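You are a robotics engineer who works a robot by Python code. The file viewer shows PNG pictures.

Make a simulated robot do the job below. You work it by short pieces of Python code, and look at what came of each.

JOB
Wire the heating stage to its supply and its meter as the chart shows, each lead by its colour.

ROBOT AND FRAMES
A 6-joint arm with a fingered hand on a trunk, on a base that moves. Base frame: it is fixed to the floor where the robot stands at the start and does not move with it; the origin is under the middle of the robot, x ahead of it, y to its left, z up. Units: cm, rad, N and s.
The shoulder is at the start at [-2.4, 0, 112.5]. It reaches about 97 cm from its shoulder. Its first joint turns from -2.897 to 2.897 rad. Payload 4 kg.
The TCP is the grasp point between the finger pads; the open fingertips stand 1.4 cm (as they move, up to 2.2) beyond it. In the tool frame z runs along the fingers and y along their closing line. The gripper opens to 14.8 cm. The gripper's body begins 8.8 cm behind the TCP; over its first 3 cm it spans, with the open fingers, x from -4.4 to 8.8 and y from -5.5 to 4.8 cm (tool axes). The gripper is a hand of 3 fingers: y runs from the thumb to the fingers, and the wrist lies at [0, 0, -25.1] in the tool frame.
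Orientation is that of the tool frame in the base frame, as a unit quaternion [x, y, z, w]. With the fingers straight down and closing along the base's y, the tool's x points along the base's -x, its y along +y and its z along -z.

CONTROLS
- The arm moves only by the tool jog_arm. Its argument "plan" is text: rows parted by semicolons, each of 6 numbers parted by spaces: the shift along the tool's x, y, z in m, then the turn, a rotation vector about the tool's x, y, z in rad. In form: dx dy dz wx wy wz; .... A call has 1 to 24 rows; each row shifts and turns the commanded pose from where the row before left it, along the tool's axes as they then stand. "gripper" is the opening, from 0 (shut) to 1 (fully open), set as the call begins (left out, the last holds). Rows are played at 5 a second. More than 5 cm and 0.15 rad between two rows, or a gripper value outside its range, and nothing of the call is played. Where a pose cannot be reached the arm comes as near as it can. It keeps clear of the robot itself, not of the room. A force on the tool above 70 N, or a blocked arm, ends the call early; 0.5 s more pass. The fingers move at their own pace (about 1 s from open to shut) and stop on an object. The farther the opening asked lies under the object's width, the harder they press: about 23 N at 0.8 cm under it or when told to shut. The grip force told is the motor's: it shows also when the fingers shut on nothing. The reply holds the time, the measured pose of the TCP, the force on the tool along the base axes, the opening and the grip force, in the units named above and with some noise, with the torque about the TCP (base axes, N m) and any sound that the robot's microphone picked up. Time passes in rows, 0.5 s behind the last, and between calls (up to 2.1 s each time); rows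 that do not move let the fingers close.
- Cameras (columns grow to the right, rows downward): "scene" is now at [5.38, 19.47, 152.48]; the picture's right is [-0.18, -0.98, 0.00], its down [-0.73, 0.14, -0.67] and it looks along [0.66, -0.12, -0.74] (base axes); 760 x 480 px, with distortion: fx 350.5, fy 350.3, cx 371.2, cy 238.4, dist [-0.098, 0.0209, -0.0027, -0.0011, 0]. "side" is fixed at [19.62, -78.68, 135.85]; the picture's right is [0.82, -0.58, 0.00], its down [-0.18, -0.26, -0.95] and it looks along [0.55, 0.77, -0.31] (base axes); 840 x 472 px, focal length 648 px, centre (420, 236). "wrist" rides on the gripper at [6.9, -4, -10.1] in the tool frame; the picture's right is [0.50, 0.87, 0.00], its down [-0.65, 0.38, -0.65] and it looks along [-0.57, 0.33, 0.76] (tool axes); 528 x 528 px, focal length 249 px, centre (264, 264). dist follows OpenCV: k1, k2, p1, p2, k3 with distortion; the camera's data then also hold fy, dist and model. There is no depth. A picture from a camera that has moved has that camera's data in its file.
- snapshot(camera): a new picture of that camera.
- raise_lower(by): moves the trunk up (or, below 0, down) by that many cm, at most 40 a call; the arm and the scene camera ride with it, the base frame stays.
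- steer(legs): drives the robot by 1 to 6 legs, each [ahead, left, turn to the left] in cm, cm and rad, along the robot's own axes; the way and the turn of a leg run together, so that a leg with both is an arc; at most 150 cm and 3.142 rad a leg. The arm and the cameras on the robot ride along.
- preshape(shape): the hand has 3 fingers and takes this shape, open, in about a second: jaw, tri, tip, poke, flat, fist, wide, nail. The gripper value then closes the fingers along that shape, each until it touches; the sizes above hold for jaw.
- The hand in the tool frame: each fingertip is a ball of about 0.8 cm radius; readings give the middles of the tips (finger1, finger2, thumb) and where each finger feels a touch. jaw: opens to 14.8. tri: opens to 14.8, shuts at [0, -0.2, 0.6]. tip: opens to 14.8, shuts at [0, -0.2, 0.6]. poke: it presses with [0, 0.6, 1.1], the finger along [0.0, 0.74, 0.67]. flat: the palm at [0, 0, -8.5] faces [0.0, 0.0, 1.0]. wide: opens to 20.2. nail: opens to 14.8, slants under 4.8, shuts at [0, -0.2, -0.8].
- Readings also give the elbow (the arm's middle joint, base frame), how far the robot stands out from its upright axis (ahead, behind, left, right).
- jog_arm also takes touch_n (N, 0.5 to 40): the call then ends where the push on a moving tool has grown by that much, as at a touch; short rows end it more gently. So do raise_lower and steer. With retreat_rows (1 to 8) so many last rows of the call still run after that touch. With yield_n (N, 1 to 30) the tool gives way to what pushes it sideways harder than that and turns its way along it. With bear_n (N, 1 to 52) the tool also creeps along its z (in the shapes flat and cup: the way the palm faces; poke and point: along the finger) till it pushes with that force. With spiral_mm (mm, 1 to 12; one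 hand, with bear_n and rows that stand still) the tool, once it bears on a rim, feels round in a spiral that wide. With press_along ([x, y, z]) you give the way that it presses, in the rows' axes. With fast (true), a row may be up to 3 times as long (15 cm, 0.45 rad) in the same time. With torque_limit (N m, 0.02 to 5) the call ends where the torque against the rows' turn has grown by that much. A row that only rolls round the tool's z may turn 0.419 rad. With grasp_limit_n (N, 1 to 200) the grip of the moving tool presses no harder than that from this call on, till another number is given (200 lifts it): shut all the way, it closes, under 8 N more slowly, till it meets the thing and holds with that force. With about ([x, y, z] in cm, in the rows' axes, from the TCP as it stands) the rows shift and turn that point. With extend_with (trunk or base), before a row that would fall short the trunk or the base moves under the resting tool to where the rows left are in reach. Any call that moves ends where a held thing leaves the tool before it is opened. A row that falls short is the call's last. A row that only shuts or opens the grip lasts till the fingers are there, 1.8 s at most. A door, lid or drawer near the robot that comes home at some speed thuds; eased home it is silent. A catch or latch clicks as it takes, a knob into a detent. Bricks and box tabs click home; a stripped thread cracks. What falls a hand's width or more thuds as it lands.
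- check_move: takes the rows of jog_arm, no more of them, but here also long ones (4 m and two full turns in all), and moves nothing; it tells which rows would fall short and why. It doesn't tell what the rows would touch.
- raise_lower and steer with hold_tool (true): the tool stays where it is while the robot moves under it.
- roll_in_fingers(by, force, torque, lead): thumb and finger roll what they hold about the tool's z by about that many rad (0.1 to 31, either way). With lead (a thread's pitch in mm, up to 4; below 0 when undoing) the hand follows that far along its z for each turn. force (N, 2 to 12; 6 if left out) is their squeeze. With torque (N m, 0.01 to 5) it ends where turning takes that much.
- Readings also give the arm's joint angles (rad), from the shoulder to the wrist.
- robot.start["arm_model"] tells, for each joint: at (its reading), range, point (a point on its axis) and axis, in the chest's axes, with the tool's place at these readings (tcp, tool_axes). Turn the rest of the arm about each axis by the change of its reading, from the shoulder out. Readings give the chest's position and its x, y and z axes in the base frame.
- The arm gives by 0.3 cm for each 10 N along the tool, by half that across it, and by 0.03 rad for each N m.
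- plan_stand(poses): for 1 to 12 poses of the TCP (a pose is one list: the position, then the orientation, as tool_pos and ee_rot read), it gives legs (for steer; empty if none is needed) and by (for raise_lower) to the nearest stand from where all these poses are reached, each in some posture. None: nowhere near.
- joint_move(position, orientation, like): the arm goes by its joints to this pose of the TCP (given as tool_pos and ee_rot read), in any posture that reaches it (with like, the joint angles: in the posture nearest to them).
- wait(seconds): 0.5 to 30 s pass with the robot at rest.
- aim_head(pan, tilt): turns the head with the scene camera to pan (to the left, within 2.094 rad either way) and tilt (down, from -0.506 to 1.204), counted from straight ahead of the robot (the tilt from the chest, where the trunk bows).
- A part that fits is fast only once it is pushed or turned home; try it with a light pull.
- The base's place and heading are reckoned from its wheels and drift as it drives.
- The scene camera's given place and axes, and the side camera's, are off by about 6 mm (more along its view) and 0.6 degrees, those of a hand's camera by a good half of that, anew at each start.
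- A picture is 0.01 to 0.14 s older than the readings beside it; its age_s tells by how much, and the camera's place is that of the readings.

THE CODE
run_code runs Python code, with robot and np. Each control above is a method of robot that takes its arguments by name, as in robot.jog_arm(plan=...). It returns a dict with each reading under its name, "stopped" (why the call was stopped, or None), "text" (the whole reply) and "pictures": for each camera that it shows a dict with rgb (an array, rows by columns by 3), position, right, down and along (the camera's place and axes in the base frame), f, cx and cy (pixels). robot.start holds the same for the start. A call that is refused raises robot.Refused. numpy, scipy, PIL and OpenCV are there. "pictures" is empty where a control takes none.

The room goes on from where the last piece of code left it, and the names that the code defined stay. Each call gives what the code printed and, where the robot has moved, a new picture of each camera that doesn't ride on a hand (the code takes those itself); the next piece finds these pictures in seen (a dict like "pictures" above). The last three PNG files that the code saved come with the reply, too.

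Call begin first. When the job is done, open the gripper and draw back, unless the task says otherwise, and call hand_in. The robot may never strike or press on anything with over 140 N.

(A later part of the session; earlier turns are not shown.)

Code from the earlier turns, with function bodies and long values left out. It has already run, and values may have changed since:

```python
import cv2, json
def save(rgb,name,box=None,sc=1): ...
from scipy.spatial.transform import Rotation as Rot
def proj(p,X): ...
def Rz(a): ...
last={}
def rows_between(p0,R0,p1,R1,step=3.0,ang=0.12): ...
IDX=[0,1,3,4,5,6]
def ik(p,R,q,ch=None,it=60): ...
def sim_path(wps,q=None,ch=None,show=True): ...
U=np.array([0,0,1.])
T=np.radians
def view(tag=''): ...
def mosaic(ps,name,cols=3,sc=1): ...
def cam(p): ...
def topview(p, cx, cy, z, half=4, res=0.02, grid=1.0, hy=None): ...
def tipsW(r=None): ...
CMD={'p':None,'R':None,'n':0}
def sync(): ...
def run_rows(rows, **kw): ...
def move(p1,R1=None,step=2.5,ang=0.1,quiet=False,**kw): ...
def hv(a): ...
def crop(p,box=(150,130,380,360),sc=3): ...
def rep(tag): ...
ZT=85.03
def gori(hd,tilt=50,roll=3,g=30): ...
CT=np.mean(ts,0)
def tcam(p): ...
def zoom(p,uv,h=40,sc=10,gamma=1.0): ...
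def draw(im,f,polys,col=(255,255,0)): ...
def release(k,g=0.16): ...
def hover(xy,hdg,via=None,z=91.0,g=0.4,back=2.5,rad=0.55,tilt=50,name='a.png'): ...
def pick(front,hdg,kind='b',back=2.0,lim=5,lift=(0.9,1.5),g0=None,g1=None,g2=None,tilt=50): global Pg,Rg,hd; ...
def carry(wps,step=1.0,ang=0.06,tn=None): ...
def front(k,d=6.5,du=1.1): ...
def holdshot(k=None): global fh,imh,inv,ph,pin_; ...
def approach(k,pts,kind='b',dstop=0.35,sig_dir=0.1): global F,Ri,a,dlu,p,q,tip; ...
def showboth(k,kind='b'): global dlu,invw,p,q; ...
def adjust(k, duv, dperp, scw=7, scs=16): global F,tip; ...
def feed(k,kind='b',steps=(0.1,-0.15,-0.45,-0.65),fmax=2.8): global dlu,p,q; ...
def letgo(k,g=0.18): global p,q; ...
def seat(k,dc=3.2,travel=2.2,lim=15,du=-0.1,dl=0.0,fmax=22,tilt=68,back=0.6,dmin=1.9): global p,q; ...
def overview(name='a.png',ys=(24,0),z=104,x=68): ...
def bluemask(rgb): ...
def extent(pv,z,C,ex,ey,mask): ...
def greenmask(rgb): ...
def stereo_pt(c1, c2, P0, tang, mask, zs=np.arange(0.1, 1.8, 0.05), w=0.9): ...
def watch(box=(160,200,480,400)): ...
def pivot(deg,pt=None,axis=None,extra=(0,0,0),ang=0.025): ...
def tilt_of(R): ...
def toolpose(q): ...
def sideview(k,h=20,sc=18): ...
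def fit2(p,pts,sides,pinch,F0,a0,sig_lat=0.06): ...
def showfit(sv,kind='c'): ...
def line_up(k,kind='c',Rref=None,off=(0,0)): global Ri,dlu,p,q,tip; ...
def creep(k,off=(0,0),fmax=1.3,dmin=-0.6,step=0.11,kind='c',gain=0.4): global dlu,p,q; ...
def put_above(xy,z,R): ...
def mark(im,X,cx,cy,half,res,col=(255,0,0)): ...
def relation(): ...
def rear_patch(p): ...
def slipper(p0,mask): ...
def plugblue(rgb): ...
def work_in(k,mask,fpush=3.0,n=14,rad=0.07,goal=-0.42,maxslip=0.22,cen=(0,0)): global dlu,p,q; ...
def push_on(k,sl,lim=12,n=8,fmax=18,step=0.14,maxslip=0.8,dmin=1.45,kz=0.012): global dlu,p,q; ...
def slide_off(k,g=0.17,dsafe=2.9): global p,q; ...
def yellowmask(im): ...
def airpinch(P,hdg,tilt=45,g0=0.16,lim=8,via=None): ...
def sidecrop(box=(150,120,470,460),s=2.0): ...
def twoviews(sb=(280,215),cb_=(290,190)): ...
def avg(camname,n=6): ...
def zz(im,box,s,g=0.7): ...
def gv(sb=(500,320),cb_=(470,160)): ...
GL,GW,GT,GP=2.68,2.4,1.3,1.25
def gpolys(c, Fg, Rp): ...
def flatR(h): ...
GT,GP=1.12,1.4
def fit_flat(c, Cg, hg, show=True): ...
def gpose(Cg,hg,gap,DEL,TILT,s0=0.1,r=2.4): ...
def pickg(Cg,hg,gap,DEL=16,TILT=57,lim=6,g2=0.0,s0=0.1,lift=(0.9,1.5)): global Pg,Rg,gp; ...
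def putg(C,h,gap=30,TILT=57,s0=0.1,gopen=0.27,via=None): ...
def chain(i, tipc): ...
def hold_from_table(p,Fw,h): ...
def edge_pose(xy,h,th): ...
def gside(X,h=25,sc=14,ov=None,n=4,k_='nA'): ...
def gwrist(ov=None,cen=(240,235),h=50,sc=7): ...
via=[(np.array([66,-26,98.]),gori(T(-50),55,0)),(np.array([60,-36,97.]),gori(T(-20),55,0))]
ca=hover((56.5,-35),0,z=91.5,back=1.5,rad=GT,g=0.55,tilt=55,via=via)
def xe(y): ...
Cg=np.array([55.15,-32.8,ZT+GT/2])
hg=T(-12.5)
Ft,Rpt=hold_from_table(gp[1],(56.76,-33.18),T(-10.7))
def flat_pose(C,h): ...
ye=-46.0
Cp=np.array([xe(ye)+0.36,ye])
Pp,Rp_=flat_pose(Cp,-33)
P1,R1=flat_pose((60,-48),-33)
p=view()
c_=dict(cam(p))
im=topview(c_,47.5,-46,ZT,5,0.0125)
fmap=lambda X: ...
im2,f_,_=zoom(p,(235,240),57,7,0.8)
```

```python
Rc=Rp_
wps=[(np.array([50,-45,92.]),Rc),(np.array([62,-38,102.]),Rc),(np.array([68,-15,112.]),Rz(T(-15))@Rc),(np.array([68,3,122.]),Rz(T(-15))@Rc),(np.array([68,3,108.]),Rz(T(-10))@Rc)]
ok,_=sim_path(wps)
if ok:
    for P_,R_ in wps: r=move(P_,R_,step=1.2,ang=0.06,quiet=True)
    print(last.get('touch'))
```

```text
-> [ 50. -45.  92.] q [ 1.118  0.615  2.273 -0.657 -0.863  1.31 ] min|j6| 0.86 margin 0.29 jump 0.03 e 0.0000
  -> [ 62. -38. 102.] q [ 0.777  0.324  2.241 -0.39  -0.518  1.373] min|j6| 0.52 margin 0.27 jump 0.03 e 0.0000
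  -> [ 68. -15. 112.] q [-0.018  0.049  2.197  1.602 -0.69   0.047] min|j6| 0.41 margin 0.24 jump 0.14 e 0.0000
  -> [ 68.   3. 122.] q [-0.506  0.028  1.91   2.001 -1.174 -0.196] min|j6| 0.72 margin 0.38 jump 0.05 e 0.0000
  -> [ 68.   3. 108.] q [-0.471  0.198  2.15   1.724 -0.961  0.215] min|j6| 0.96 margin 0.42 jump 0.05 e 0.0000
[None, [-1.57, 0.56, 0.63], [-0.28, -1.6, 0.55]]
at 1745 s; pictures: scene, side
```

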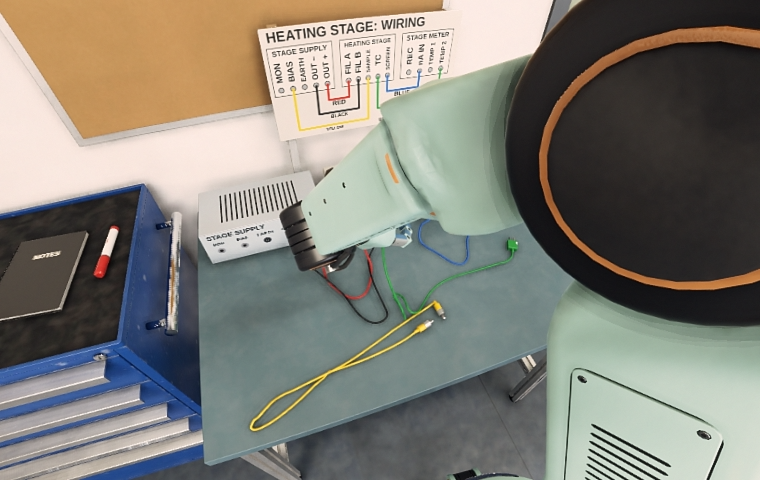

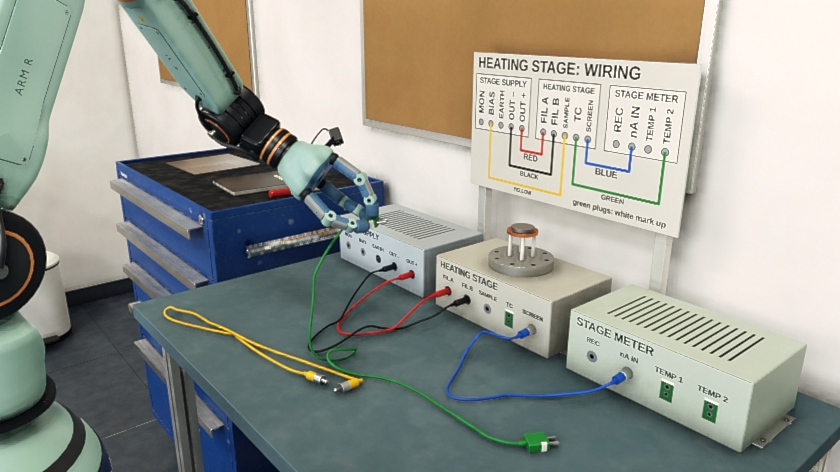

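```python
wps=[(np.array([74,-12,104.]),Rz(T(-10))@Rc),(np.array([68,-32,96.]),Rc),(np.array([56,-47,90.]),Rc),(Pp+U*0.6,Rp_)]
ok,_=sim_path(wps)
if ok:
    for P_,R_ in wps: r=move(P_,R_,step=1.0,ang=0.06,quiet=True)
    print(last.get('touch'))
p=view();c_=dict(cam(p));tp,tR=p['tool']
save(p['rgb'],'a.png',None,1.7)
```

```text
-> [ 74. -12. 104.] q [-0.06   0.307  2.107  1.355 -0.681  0.314] min|j6| 0.68 margin 0.41 jump 0.04 e 0.0000
  -> [ 68. -32.  96.] q [ 0.545  0.476  2.209  0.025 -0.614  1.122] min|j6| 0.57 margin 0.33 jump 0.10 e 0.0000
  -> [ 56. -47.  90.] q [ 1.005  0.701  2.111 -0.565 -0.782  1.333] min|j6| 0.63 margin 0.35 jump 0.05 e 0.0000
  -> [ 47.397 -45.707  87.62 ] q [ 1.175  0.748  2.253 -0.666 -0.959  1.233] min|j6| 0.81 margin 0.31 jump 0.03 e 0.0000
[None, [-1.57, 0.59, 0.61], [-0.32, -1.51, 0.61]]
at 1761 s; pictures: scene, side, a.png
```

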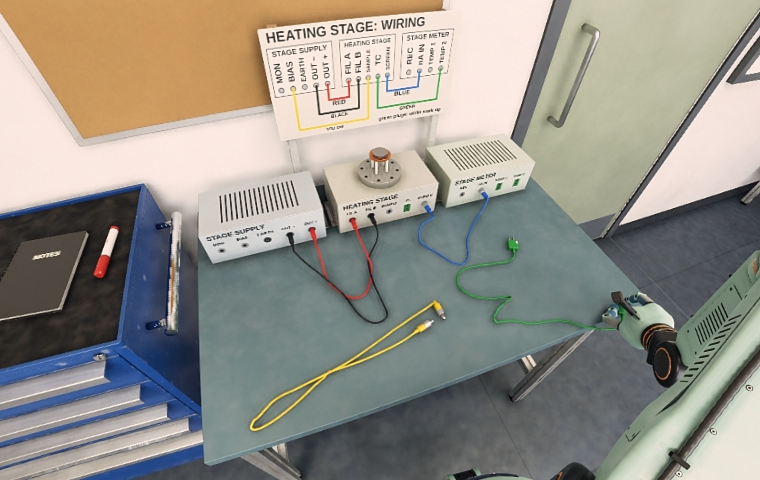

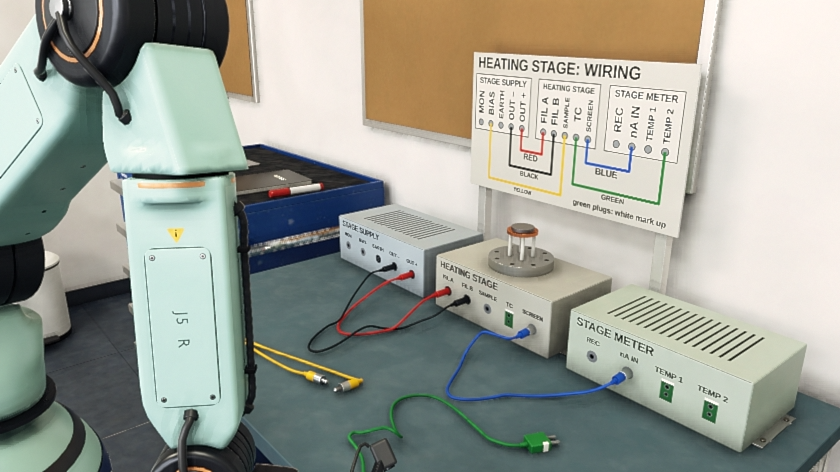

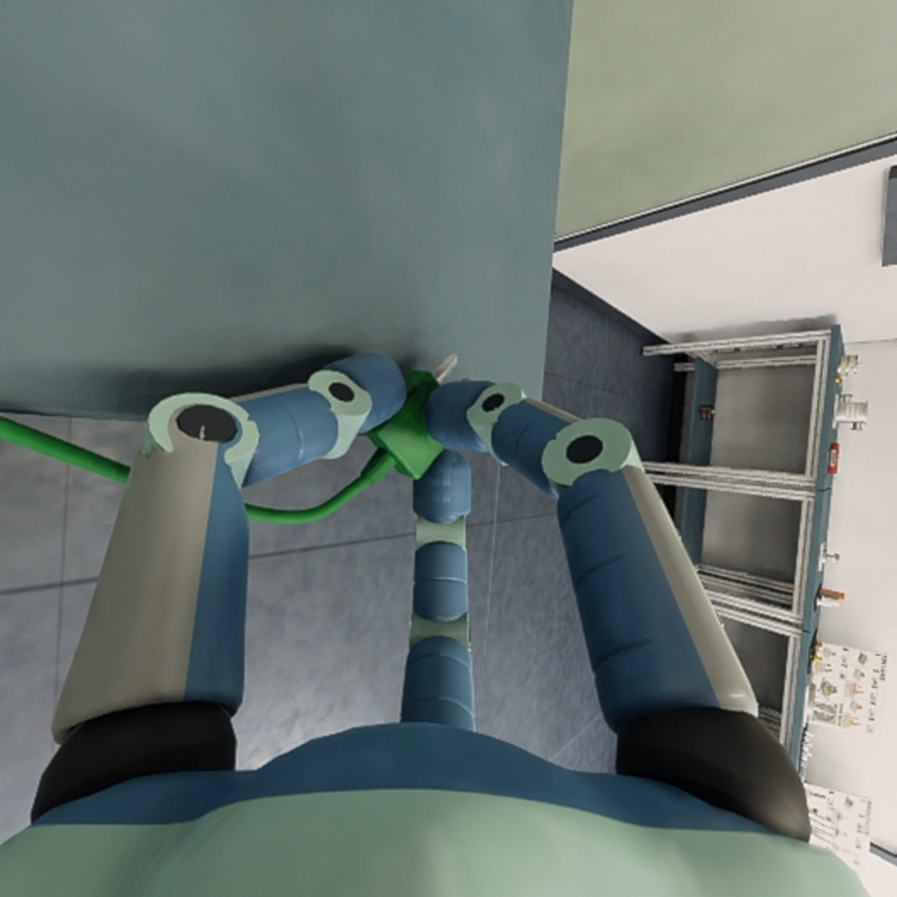

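```python
Pp,Rp_=flat_pose((xe(ye)+0.6,ye),-33)
move(Pp+U*0.5,Rp_,step=0.3,quiet=True)
move(Pp-U*0.15,Rp_,step=0.1,touch_n=2.0);rep('down')
run_rows([[0]*6]*3,grasp_limit_n=1);ims=[gwrist((Ft,Rpt))]
run_rows([[0]*6]*3,gripper=0.215);rep('open');ims.append(gwrist((Ft,Rpt)))
mosaic(ims,'a.png',2)
```

```text
err 0.32/0.003 p [47.64, -45.81, 87.17] F [1.0, -0.4, 0.6] op 2.08 ff 3.2 STOP:stopped in row 7: the force on the tool changed by as much as was asked {'touch': [None, [-1.47, 0.66, 0.63], [-0.29, -1.5, 0.53]]}
down z 87.18 op 2.07 ff 3.3 F [0.44, -0.05, 0.58] 
    tips [[0.28, 0.21, 0.46], [-1.92, 1.21, 0.63], [-0.09, -2.1, 0.54]] 
    touch [None, [-1.6, 0.6, 0.62], [-0.36, -1.49, 0.63]] 
    W [None, [46.79, -46.84, 85.94], [48.2, -44.86, 85.95]] tipz [87.202 85.957 85.942]
open z 87.37 op 2.99 ff 0.0 F [-0.92, -1.42, 5.81] 
    tips [[1.02, 0.58, 0.53], [-1.96, 1.35, 0.62], [0.05, -2.62, 0.55]] 
    touch [None, None, [-0.51, -2.58, 1.44]] 
    W [None, None, [48.85, -44.27, 85.13]] tipz [88.032 86.17  86.022]
at 1768 s; pictures: scene, side, a.png
```

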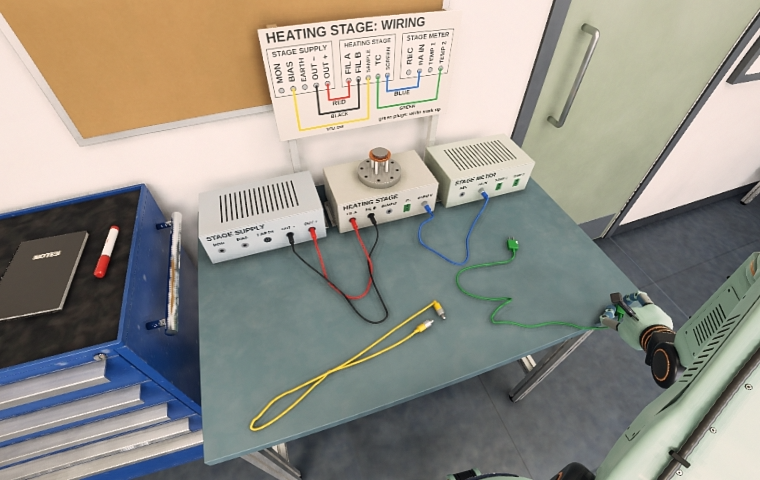

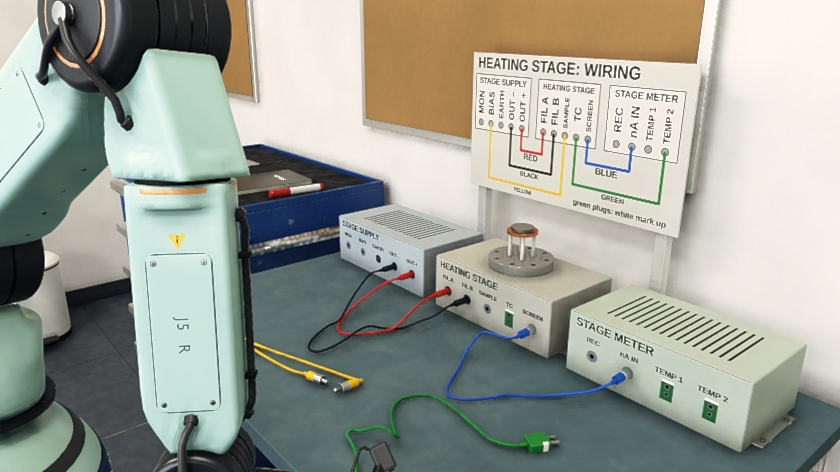

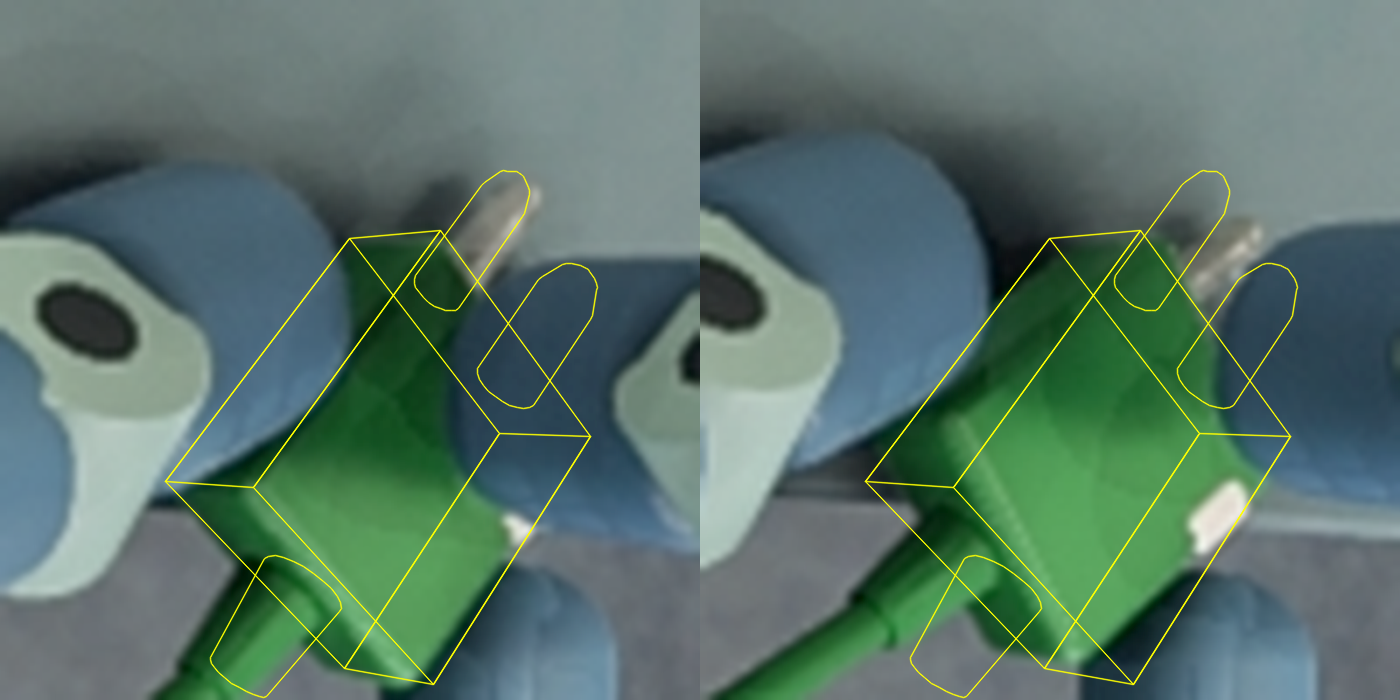

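```python
run_rows(rows_between(CMD['p'],CMD['R'],CMD['p']+U*0.5,CMD['R'],0.25)+[[0]*6]*3,gripper=0.3,grasp_limit_n=200);sync();rep('open')
ims=[gwrist()]
move(CMD['p']+U*3.5,step=0.6,quiet=True)
move(CMD['p']+U*1.0,gripper=0.55,quiet=True)
p=view();c_=dict(cam(p));tp,tR=p['tool'];c_['position']=(c_['position']+tp+tR@CT+CMD['p']+CMD['R']@CT)/3
mosaic([topview(c_,47.5,-46,ZT+GT,4,0.01),topview(c_,47.5,-46,ZT,4,0.01)],'a.png',2)
```

```text
open z 87.76 op 4.61 ff 0.1 F [-1.02, 1.73, 5.42] 
    tips [[2.55, 1.46, 0.56], [-2.59, 1.5, 0.66], [-0.01, -3.43, 0.65]] 
    touch [None, None, [-0.5, -3.75, 1.55]] 
    W [None, None, [49.21, -43.1, 85.0]] tipz [89.85  86.145 85.989]
at 1774 s; pictures: scene, side, a.png
```

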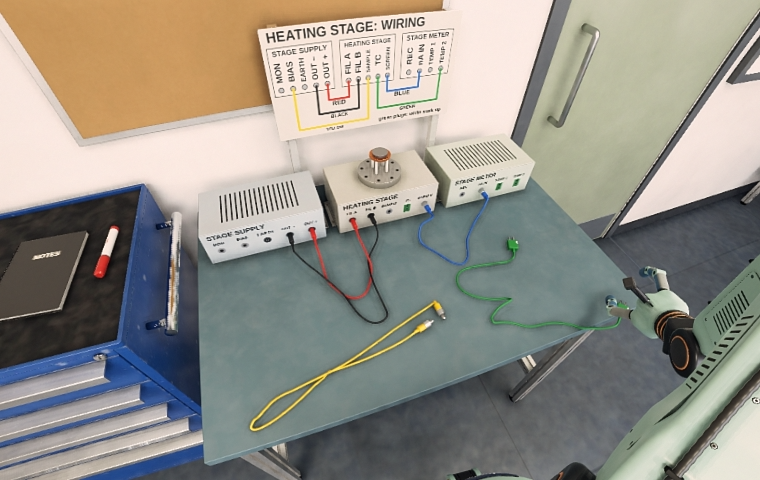

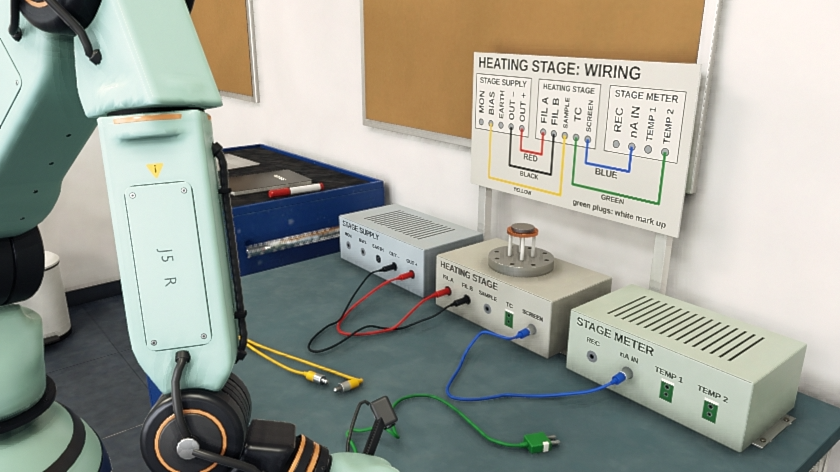

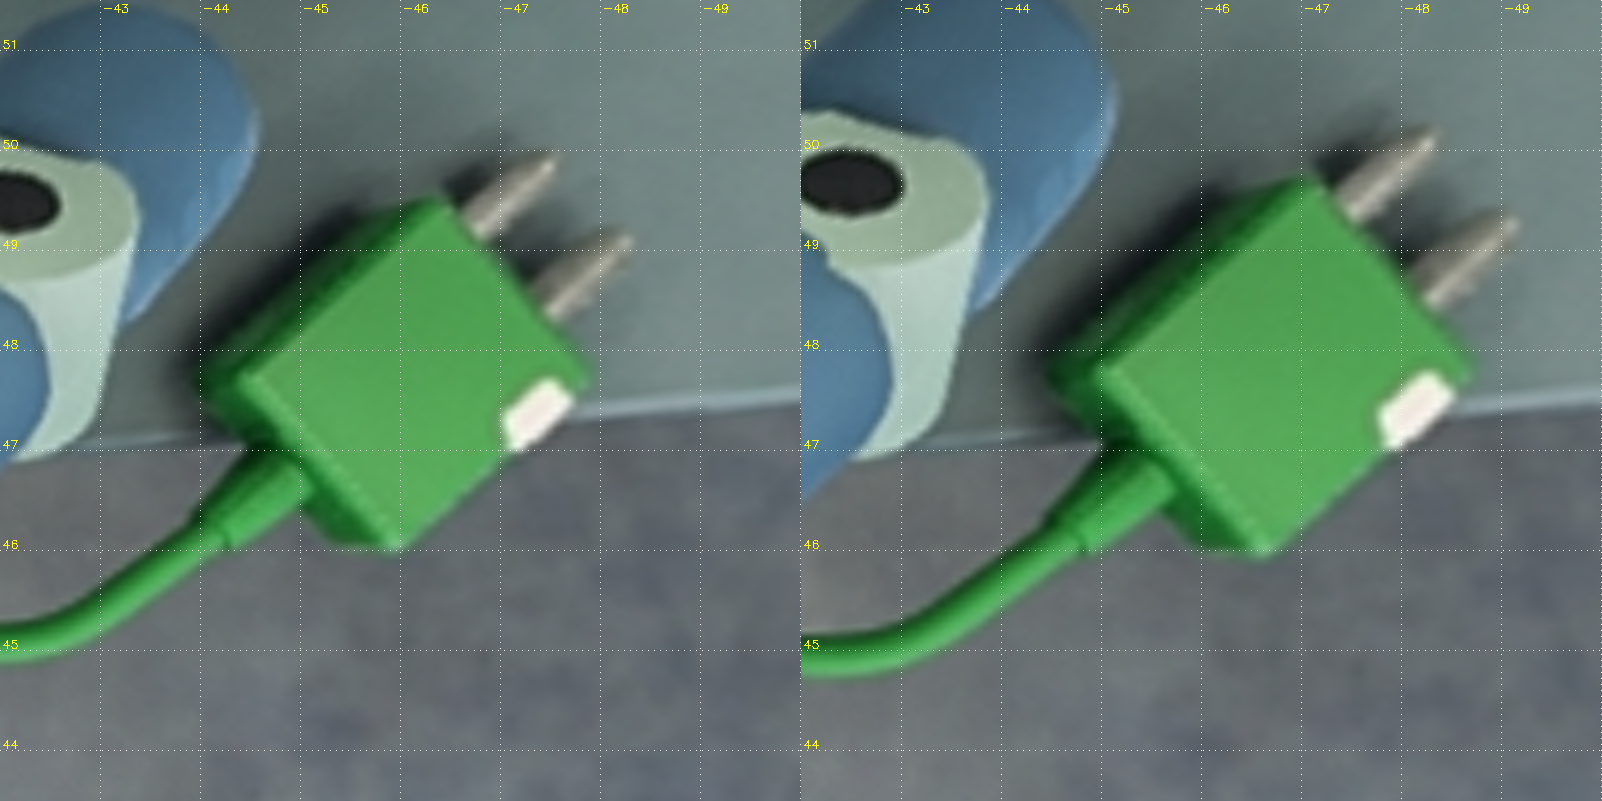

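```python
import inspect
print(last['text'])
p=view()
save(topview(cam(p),47.5,-45.5,ZT+GT,5,0.0125),'a.png')
sd=avg('side',3)
save(sd['rgb'] if isinstance(sd,dict) else sd,'b.png')
```

```text
t: 1773.7
tool_pos: [47.66, -45.78, 92.03]
ee_rot: [0.886, -0.038, 0.39, 0.248]
force: [-0.6, 0.4, -0.3]
mean force: [0.1, -0.29, -0.01]
wrist_torque: [0.0, 0.01, -0.01]
opening: 8.04
finger_force: 0.0
shape: jaw
fingertips: [[4.27, 2.38, 0.61], [-4.21, 2.46, 0.63], [-0.03, -4.8, 0.59]]
joint angles: [1.183, 0.618, 0.0, 2.281, -0.723, -0.881, 1.314]
elbow: [30.51, -22.92, 139.4]
trunk travel left (down, up): [-27.5, 4.2]
robot x, y, heading: [20.08, -0.1, 0.0]
stands out: [31.6, 27.8, 35.1, 50.1]
chest position: [14.62, 0.02, 113.01]
chest axes: [[0.9912, 0.0001, -0.1326], [-0.0001, 1.0, 0.0], [0.1326, 0.0, 0.9912]]
head pan, tilt: [-0.251, 0.85]
at 1774 s; pictures: scene, side, a.png, b.png
```

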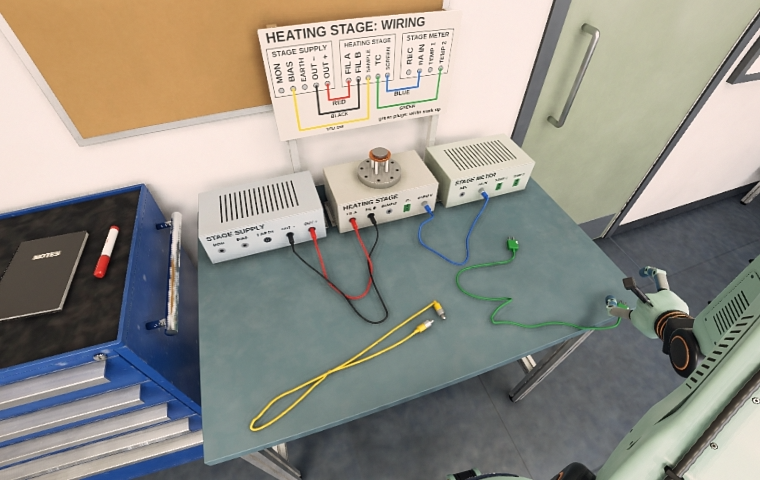

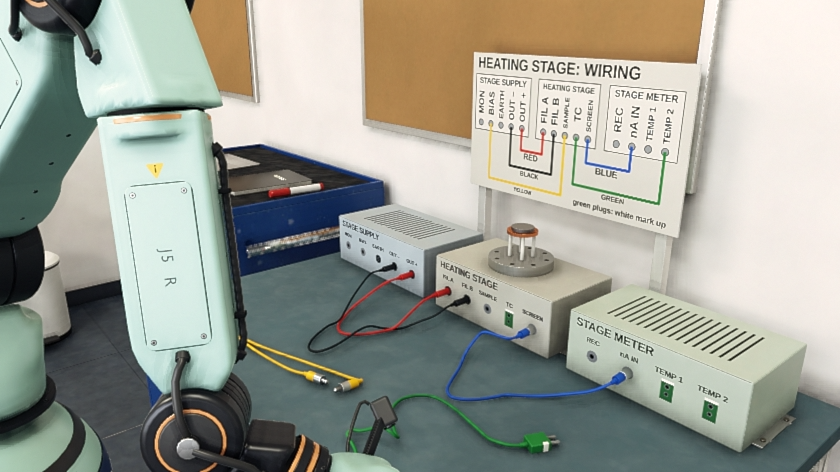

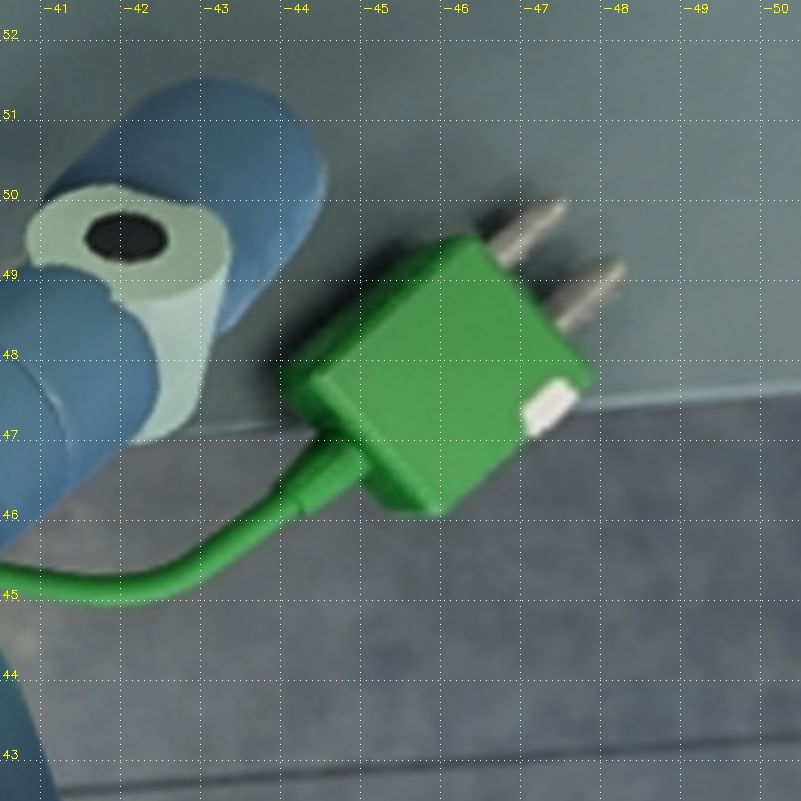

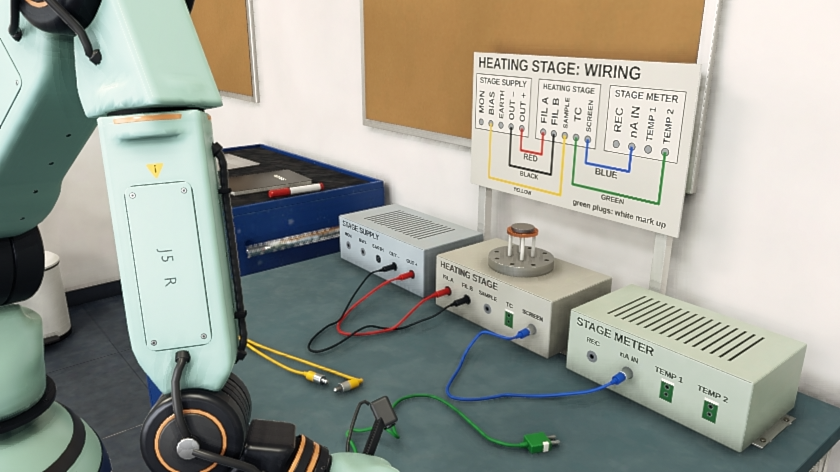

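```python
HH=-15
Rh=gori(T(HH),90,90)
e1T=np.array([np.cos(T(30)),np.sin(T(30)),0])
def tcp_for_pinch(P,R,r=1.42): return np.array(P,float)-R@(-r/2*e1T+np.array([0,0,0.6]))
Ppin=np.array([46.35,-46.0,ZT+0.56])
Pt=tcp_for_pinch(Ppin,Rh);print(Pt,Rh.round(2))
b=hv(T(HH))
wps=[(np.array([42.5,-45,94.]),gori(T(-25),65,30)),(Pt-b*5+U*7,gori(T(-18),80,65)),(Pt-b*5+U*4,Rh),(Pt-b*5,Rh)]
ok,q_=sim_path(wps+[(Pt,Rh)]);print(ok)
if ok:
    for P_,R_ in wps:
        r=move(P_,R_,step=1.5,ang=0.08,gripper=0.2)
        if r['stopped']:break
    print(last['joint angles'],tipsW())
    p=view();save(zz(p['rgb'],(64,64,464,464),2,0.9) if False else crop(p,(64,64,464,464),2),'a.png')
```

```text
[ 45.587 -46.531  85.59 ] [[-0.22 -0.13  0.97]
 [-0.84 -0.48 -0.26]
 [ 0.5  -0.87 -0.  ]]
  -> [ 42.5 -45.   94. ] q [ 1.489  0.784  2.138 -1.35  -1.272  1.863] min|j6| 0.91 margin 0.29 jump 0.08 e 0.0000
  -> [ 40.757 -45.236  92.59 ] q [ 1.55   1.037  2.005 -1.389 -1.611  2.307] min|j6| 1.30 margin 0.40 jump 0.04 e 0.0000
  -> [ 40.757 -45.236  89.59 ] q [ 1.519  1.154  2.009 -1.258 -1.706  2.632] min|j6| 1.62 margin 0.30 jump 0.04 e 0.0000
  -> [ 40.757 -45.236  85.59 ] q [ 1.506  1.261  1.931 -1.248 -1.716  2.604] min|j6| 1.71 margin 0.29 jump 0.04 e 0.0000
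  -> [ 45.587 -46.531  85.59 ] q [ 1.39   1.248  1.887 -1.125 -1.697  2.658] min|j6| 1.70 margin 0.29 jump 0.03 e 0.0000
True
err 0.08/0.009 p [42.42, -45.01, 93.99] F [0.2, 0.0, 0.8] op 2.96 ff 0.2  
err 0.05/0.002 p [40.77, -45.23, 92.54] F [0.4, 0.0, -0.8] op 2.95 ff 0.2  
err 0.10/0.006 p [40.77, -45.23, 89.69] F [0.3, 0.5, 0.3] op 2.95 ff 0.1  
err 0.17/0.008 p [40.86, -45.37, 85.55] F [0.1, -0.4, 0.1] op 2.95 ff 0.1  
[1.506, 1.26, 0.0, 1.925, -1.253, -1.716, 2.604] [[ 40.839 -47.704  85.541]
 [ 41.705 -44.396  83.544]
 [ 41.698 -44.411  87.502]]
at 1781 s; pictures: scene, side, a.png
```

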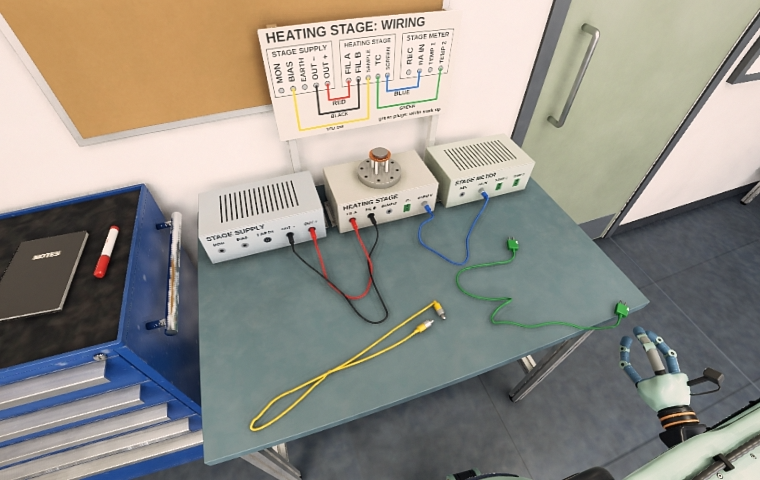

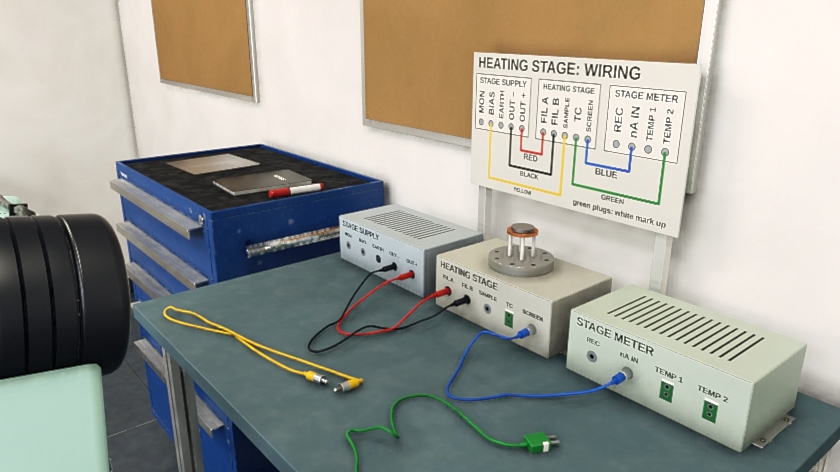

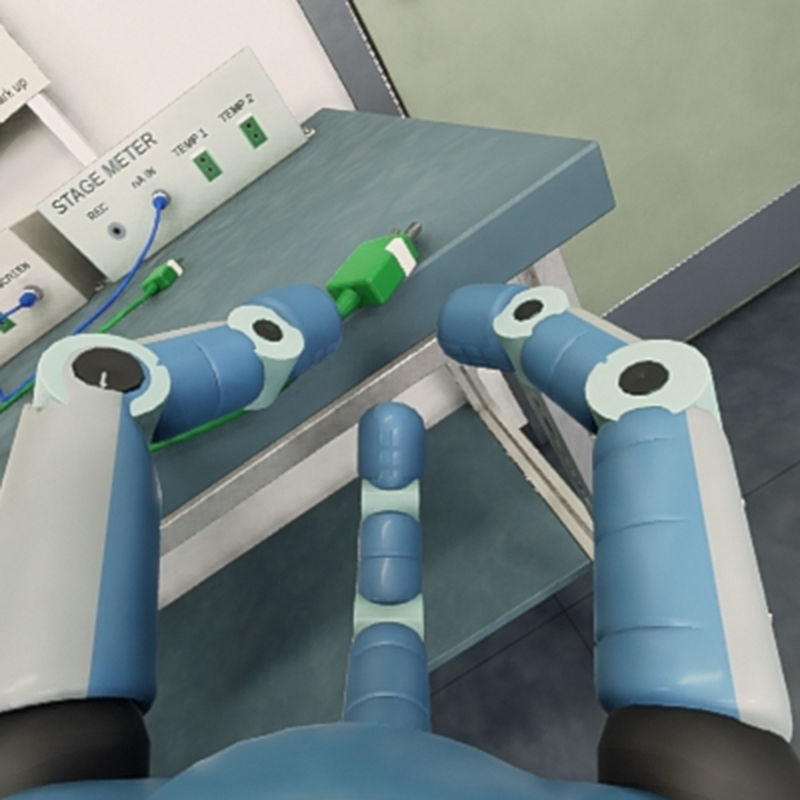

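```python
move(Pt-b*2.5,Rh,step=0.8,gripper=0.17,touch_n=3)
Cg=np.array([47.73,-46.17]);hg=T(-49)
Rw=flatR(hg);Fw=np.array([*Cg,ZT+GT/2])+Rw[:,0]*GL/2
p=view();c=cam(p)
im,f_,iv=zoom(p,proj(c,np.array([*Cg,ZT+0.5])),60,7,0.9)
im0=im.copy()
draw(im,f_,gpolys(c,Fw,Rw))
E=np.array([[xe(y),y,ZT] for y in (-40,-49)])
draw(im,f_,[proj(c,E)])
mosaic([im0,im],'a.png',2)
print(tipsW())
save(topview(c,47.5,-45.5,ZT+GT,4,0.0125),'b.png')
```

```text
err 0.05/0.005 p [43.14, -45.9, 85.55] F [0.5, -0.2, 0.8] op 2.45 ff 0.1  
[[ 43.128 -48.102  85.607]
 [ 43.997 -45.131  83.866]
 [ 43.991 -44.979  87.356]]
at 1783 s; pictures: scene, side, a.png, b.png
```

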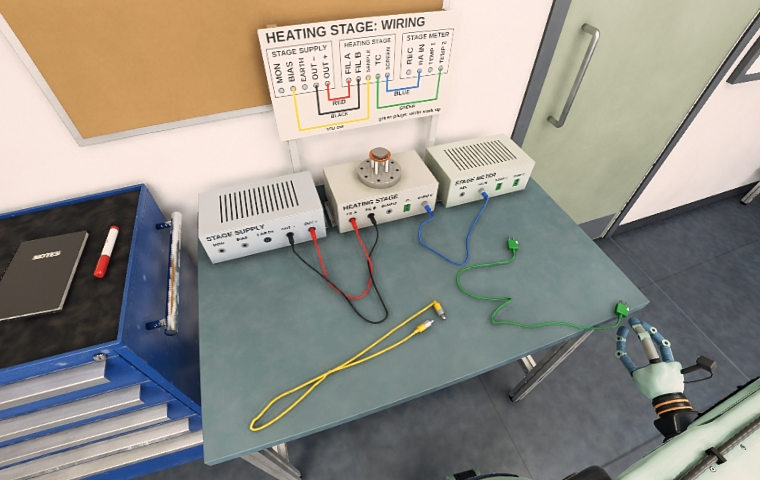

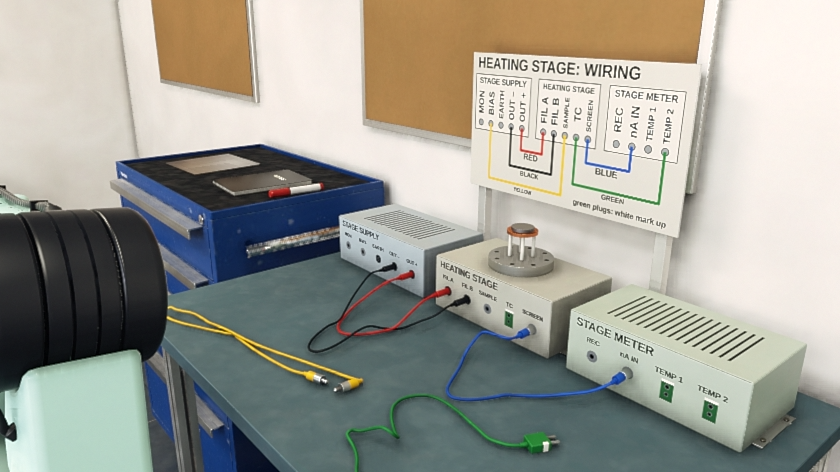

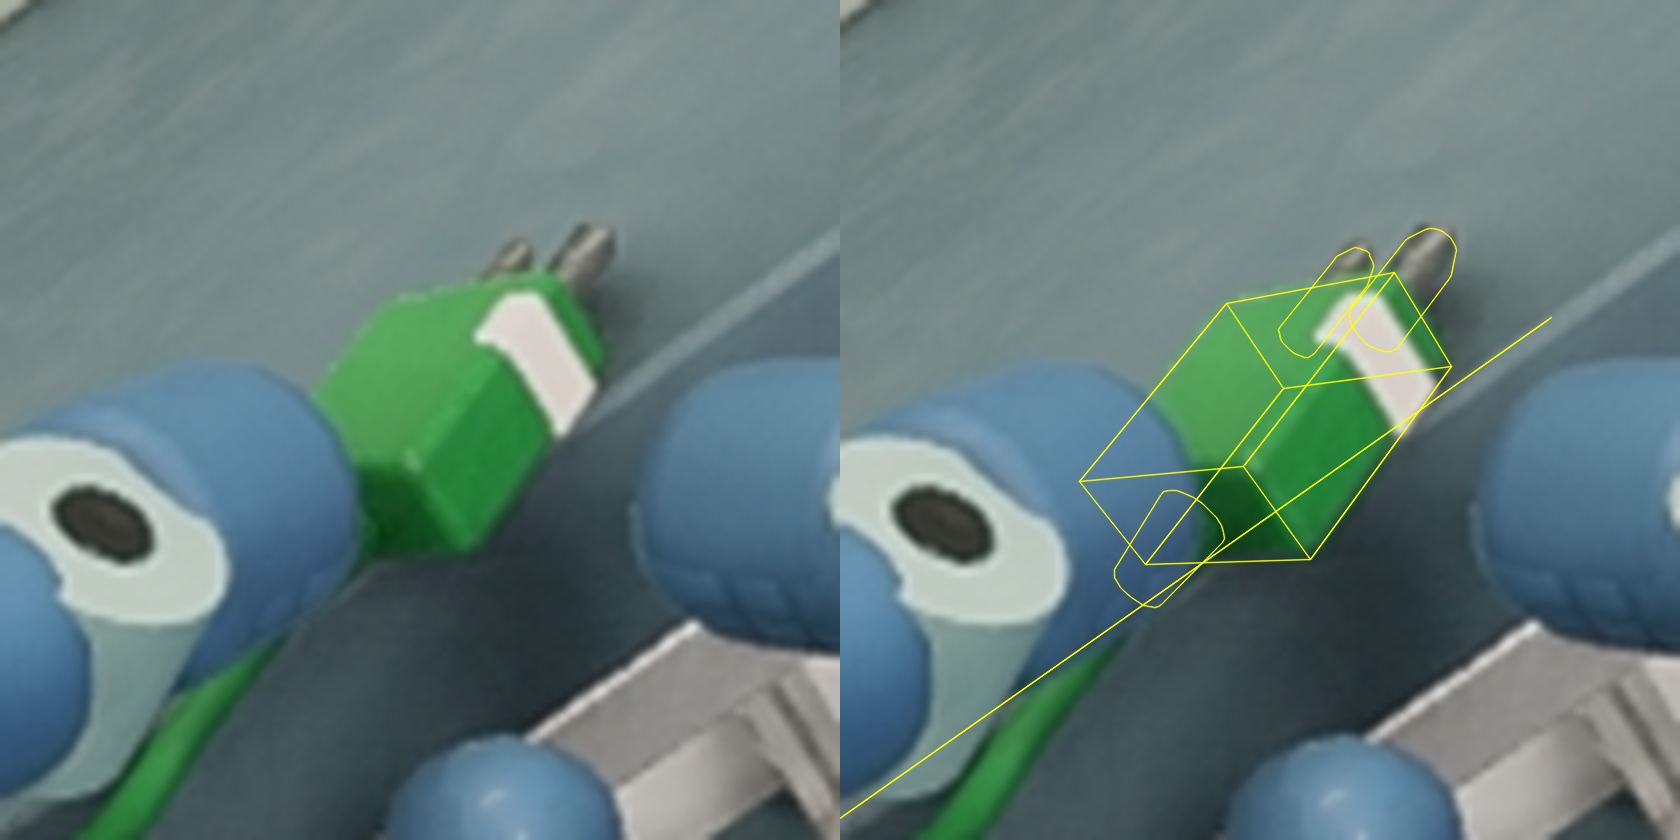

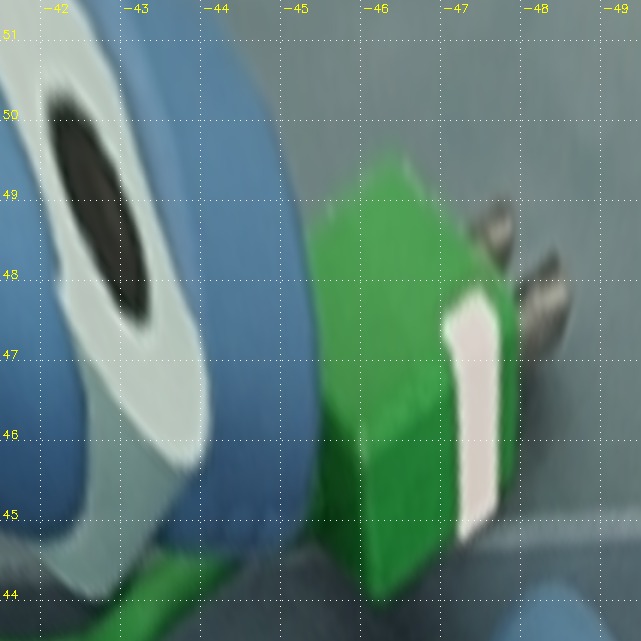

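```python
Ppin=np.array([46.3,-46.08,ZT+0.56]);Pt=tcp_for_pinch(Ppin,Rh)
move(Pt-np.array([0.4,0,0]),Rh,step=0.5,touch_n=2)
for i in range(6):
    r=run_rows(rows_between(CMD['p'],CMD['R'],CMD['p']+np.array([0.15,0,0]),CMD['R'],0.2)+[[0]*6]*2)
    print(r['tool_pos'],r.get('mean force'),r.get('touch'),tipsW()[1])
    if r.get('mean force')[0]<-1.2: break
p=view();c=cam(p)
im,f_,iv=zoom(p,proj(c,np.array([*Cg,ZT+0.5])),70,6,0.9)
save(im,'a.png')
```

```text
err 0.14/0.005 p [45.06, -46.72, 85.54] F [0.2, 0.4, 0.8] op 2.45 ff 0.0  
[45.16, -46.67, 85.53] [0.39, -0.01, 0.36] None [ 46.027 -45.901  83.836]
[45.43, -46.66, 85.57] [0.15, 0.47, 0.31] None [ 46.297 -45.891  83.876]
[45.5, -46.77, 85.64] [-1.87, 0.3, -0.3] [None, [-1.78, 0.61, 1.49], None] [ 46.365 -45.996  83.947]
at 1787 s; pictures: scene, side, a.png
```

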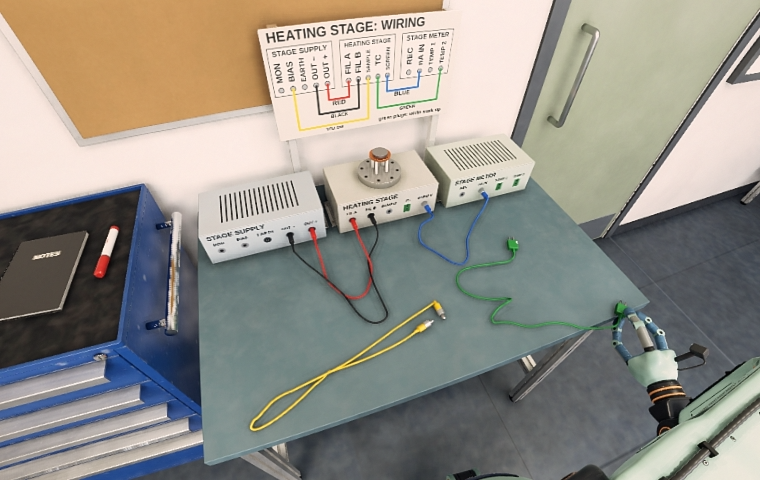

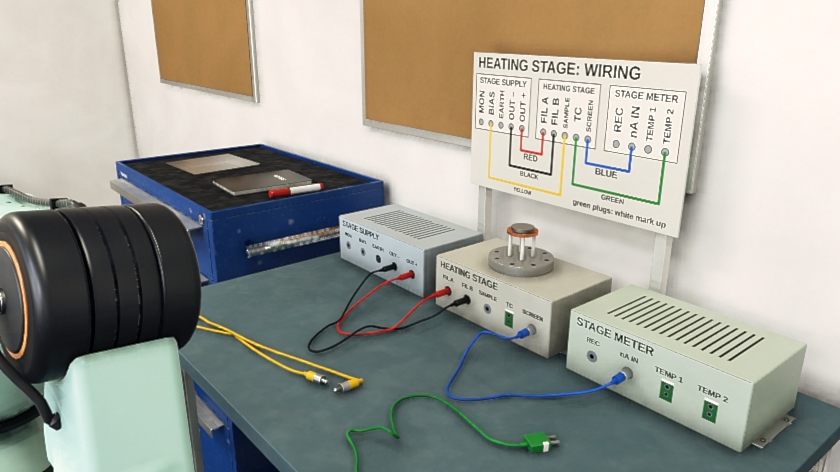

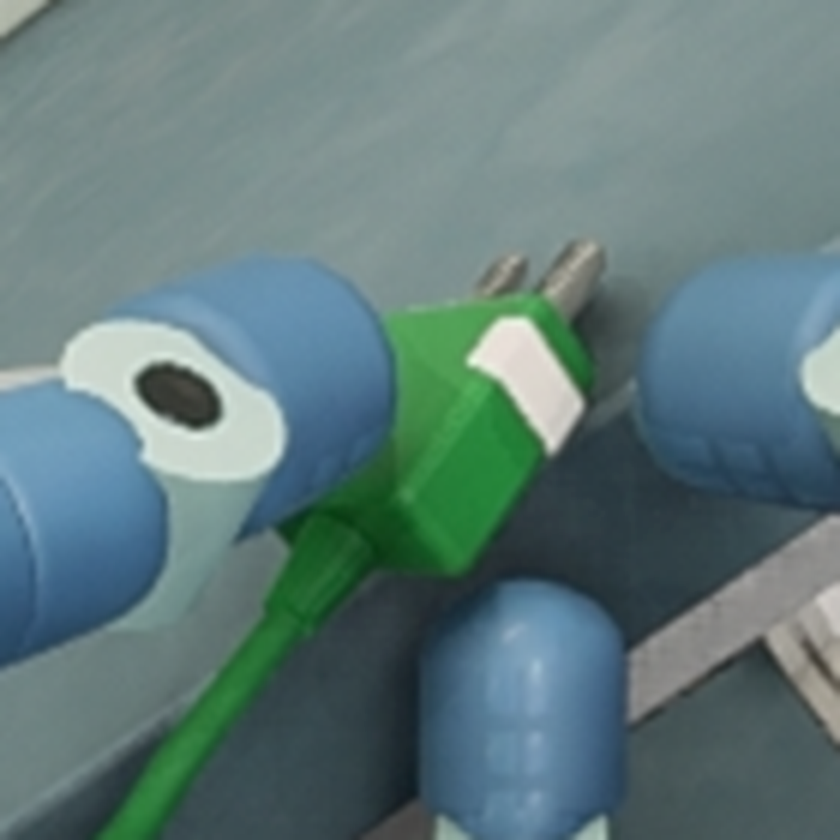

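```python
def thumb_pose(Tt,th,r=2.015,hh=None):
    hh=HH if hh is None else hh
    R=Rot.from_rotvec(hv(T(hh+90))*T(th)).as_matrix()@gori(T(hh),90,90)
    return np.array(Tt,float)-R@np.array([0,-r,0.6]),R
move(CMD['p']-np.array([0.3,0,0]),step=0.2,quiet=True)
P1,R1=thumb_pose([47.45,-46.35,ZT+2.2],25)
P2,R2=thumb_pose([47.68,-46.35,ZT+2.1],25)
ok,_=sim_path([(P1,R1),(P2,R2)])
if ok:
    move(P1,R1,step=0.3,ang=0.04,touch_n=3)
    move(P2,R2,step=0.15,touch_n=3)
    print(tipsW())
    for i in range(6):
        r=run_rows(rows_between(CMD['p'],CMD['R'],CMD['p']-U*0.1,CMD['R'],0.2)+[[0]*6]*3)
        print(r['tool_pos'],r.get('mean force'),r.get('touch'),tipsW()[2])
        if r.get('mean force')[2]>1.3: break
    p=view();c=cam(p)
    im,f_,iv=zoom(p,proj(c,np.array([*Cg,ZT+0.5])),70,6,0.9)
    save(im,'a.png');print(tipsW())
```

```text
-> [ 45.952 -46.992  85.902] q [ 1.368  0.958  2.026 -1.17  -1.198  2.806] min|j6| 1.20 margin 0.20 jump 0.07 e 0.0000
  -> [ 46.182 -46.992  85.802] q [ 1.362  0.961  2.023 -1.164 -1.197  2.806] min|j6| 1.20 margin 0.20 jump 0.00 e 0.0000
err 0.16/0.004 p [45.97, -46.87, 85.8] F [0.7, 0.4, 0.4] op 2.42 ff 0.1  
err 0.07/0.005 p [46.24, -46.97, 85.78] F [-2.5, -0.1, -0.3] op 2.43 ff 0.1  {'touch': [None, [-1.81, 0.64, 1.51], None]}
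[[ 46.192 -49.164  85.588]
 [ 46.286 -45.993  83.994]
 [ 47.794 -46.235  87.145]]
[46.24, -46.95, 85.71] [-1.99, 0.08, 0.59] [None, [-1.82, 0.62, 1.49], None] [ 47.79  -46.205  87.074]
[46.06, -47.09, 85.59] [-2.82, -0.29, 1.03] [None, [-1.78, 0.43, 1.51], [-0.36, -1.53, 0.89]] [ 47.61  -46.345  86.954]
[46.15, -47.04, 85.47] [-2.45, -0.25, 1.84] [None, [-1.89, 0.54, 1.59], [-0.35, -1.5, 0.87]] [ 47.698 -46.3    86.838]
[[ 46.07  -49.224  85.288]
 [ 46.199 -45.941  83.584]
 [ 47.661 -46.29   86.846]]
at 1795 s; pictures: scene, side, a.png
```

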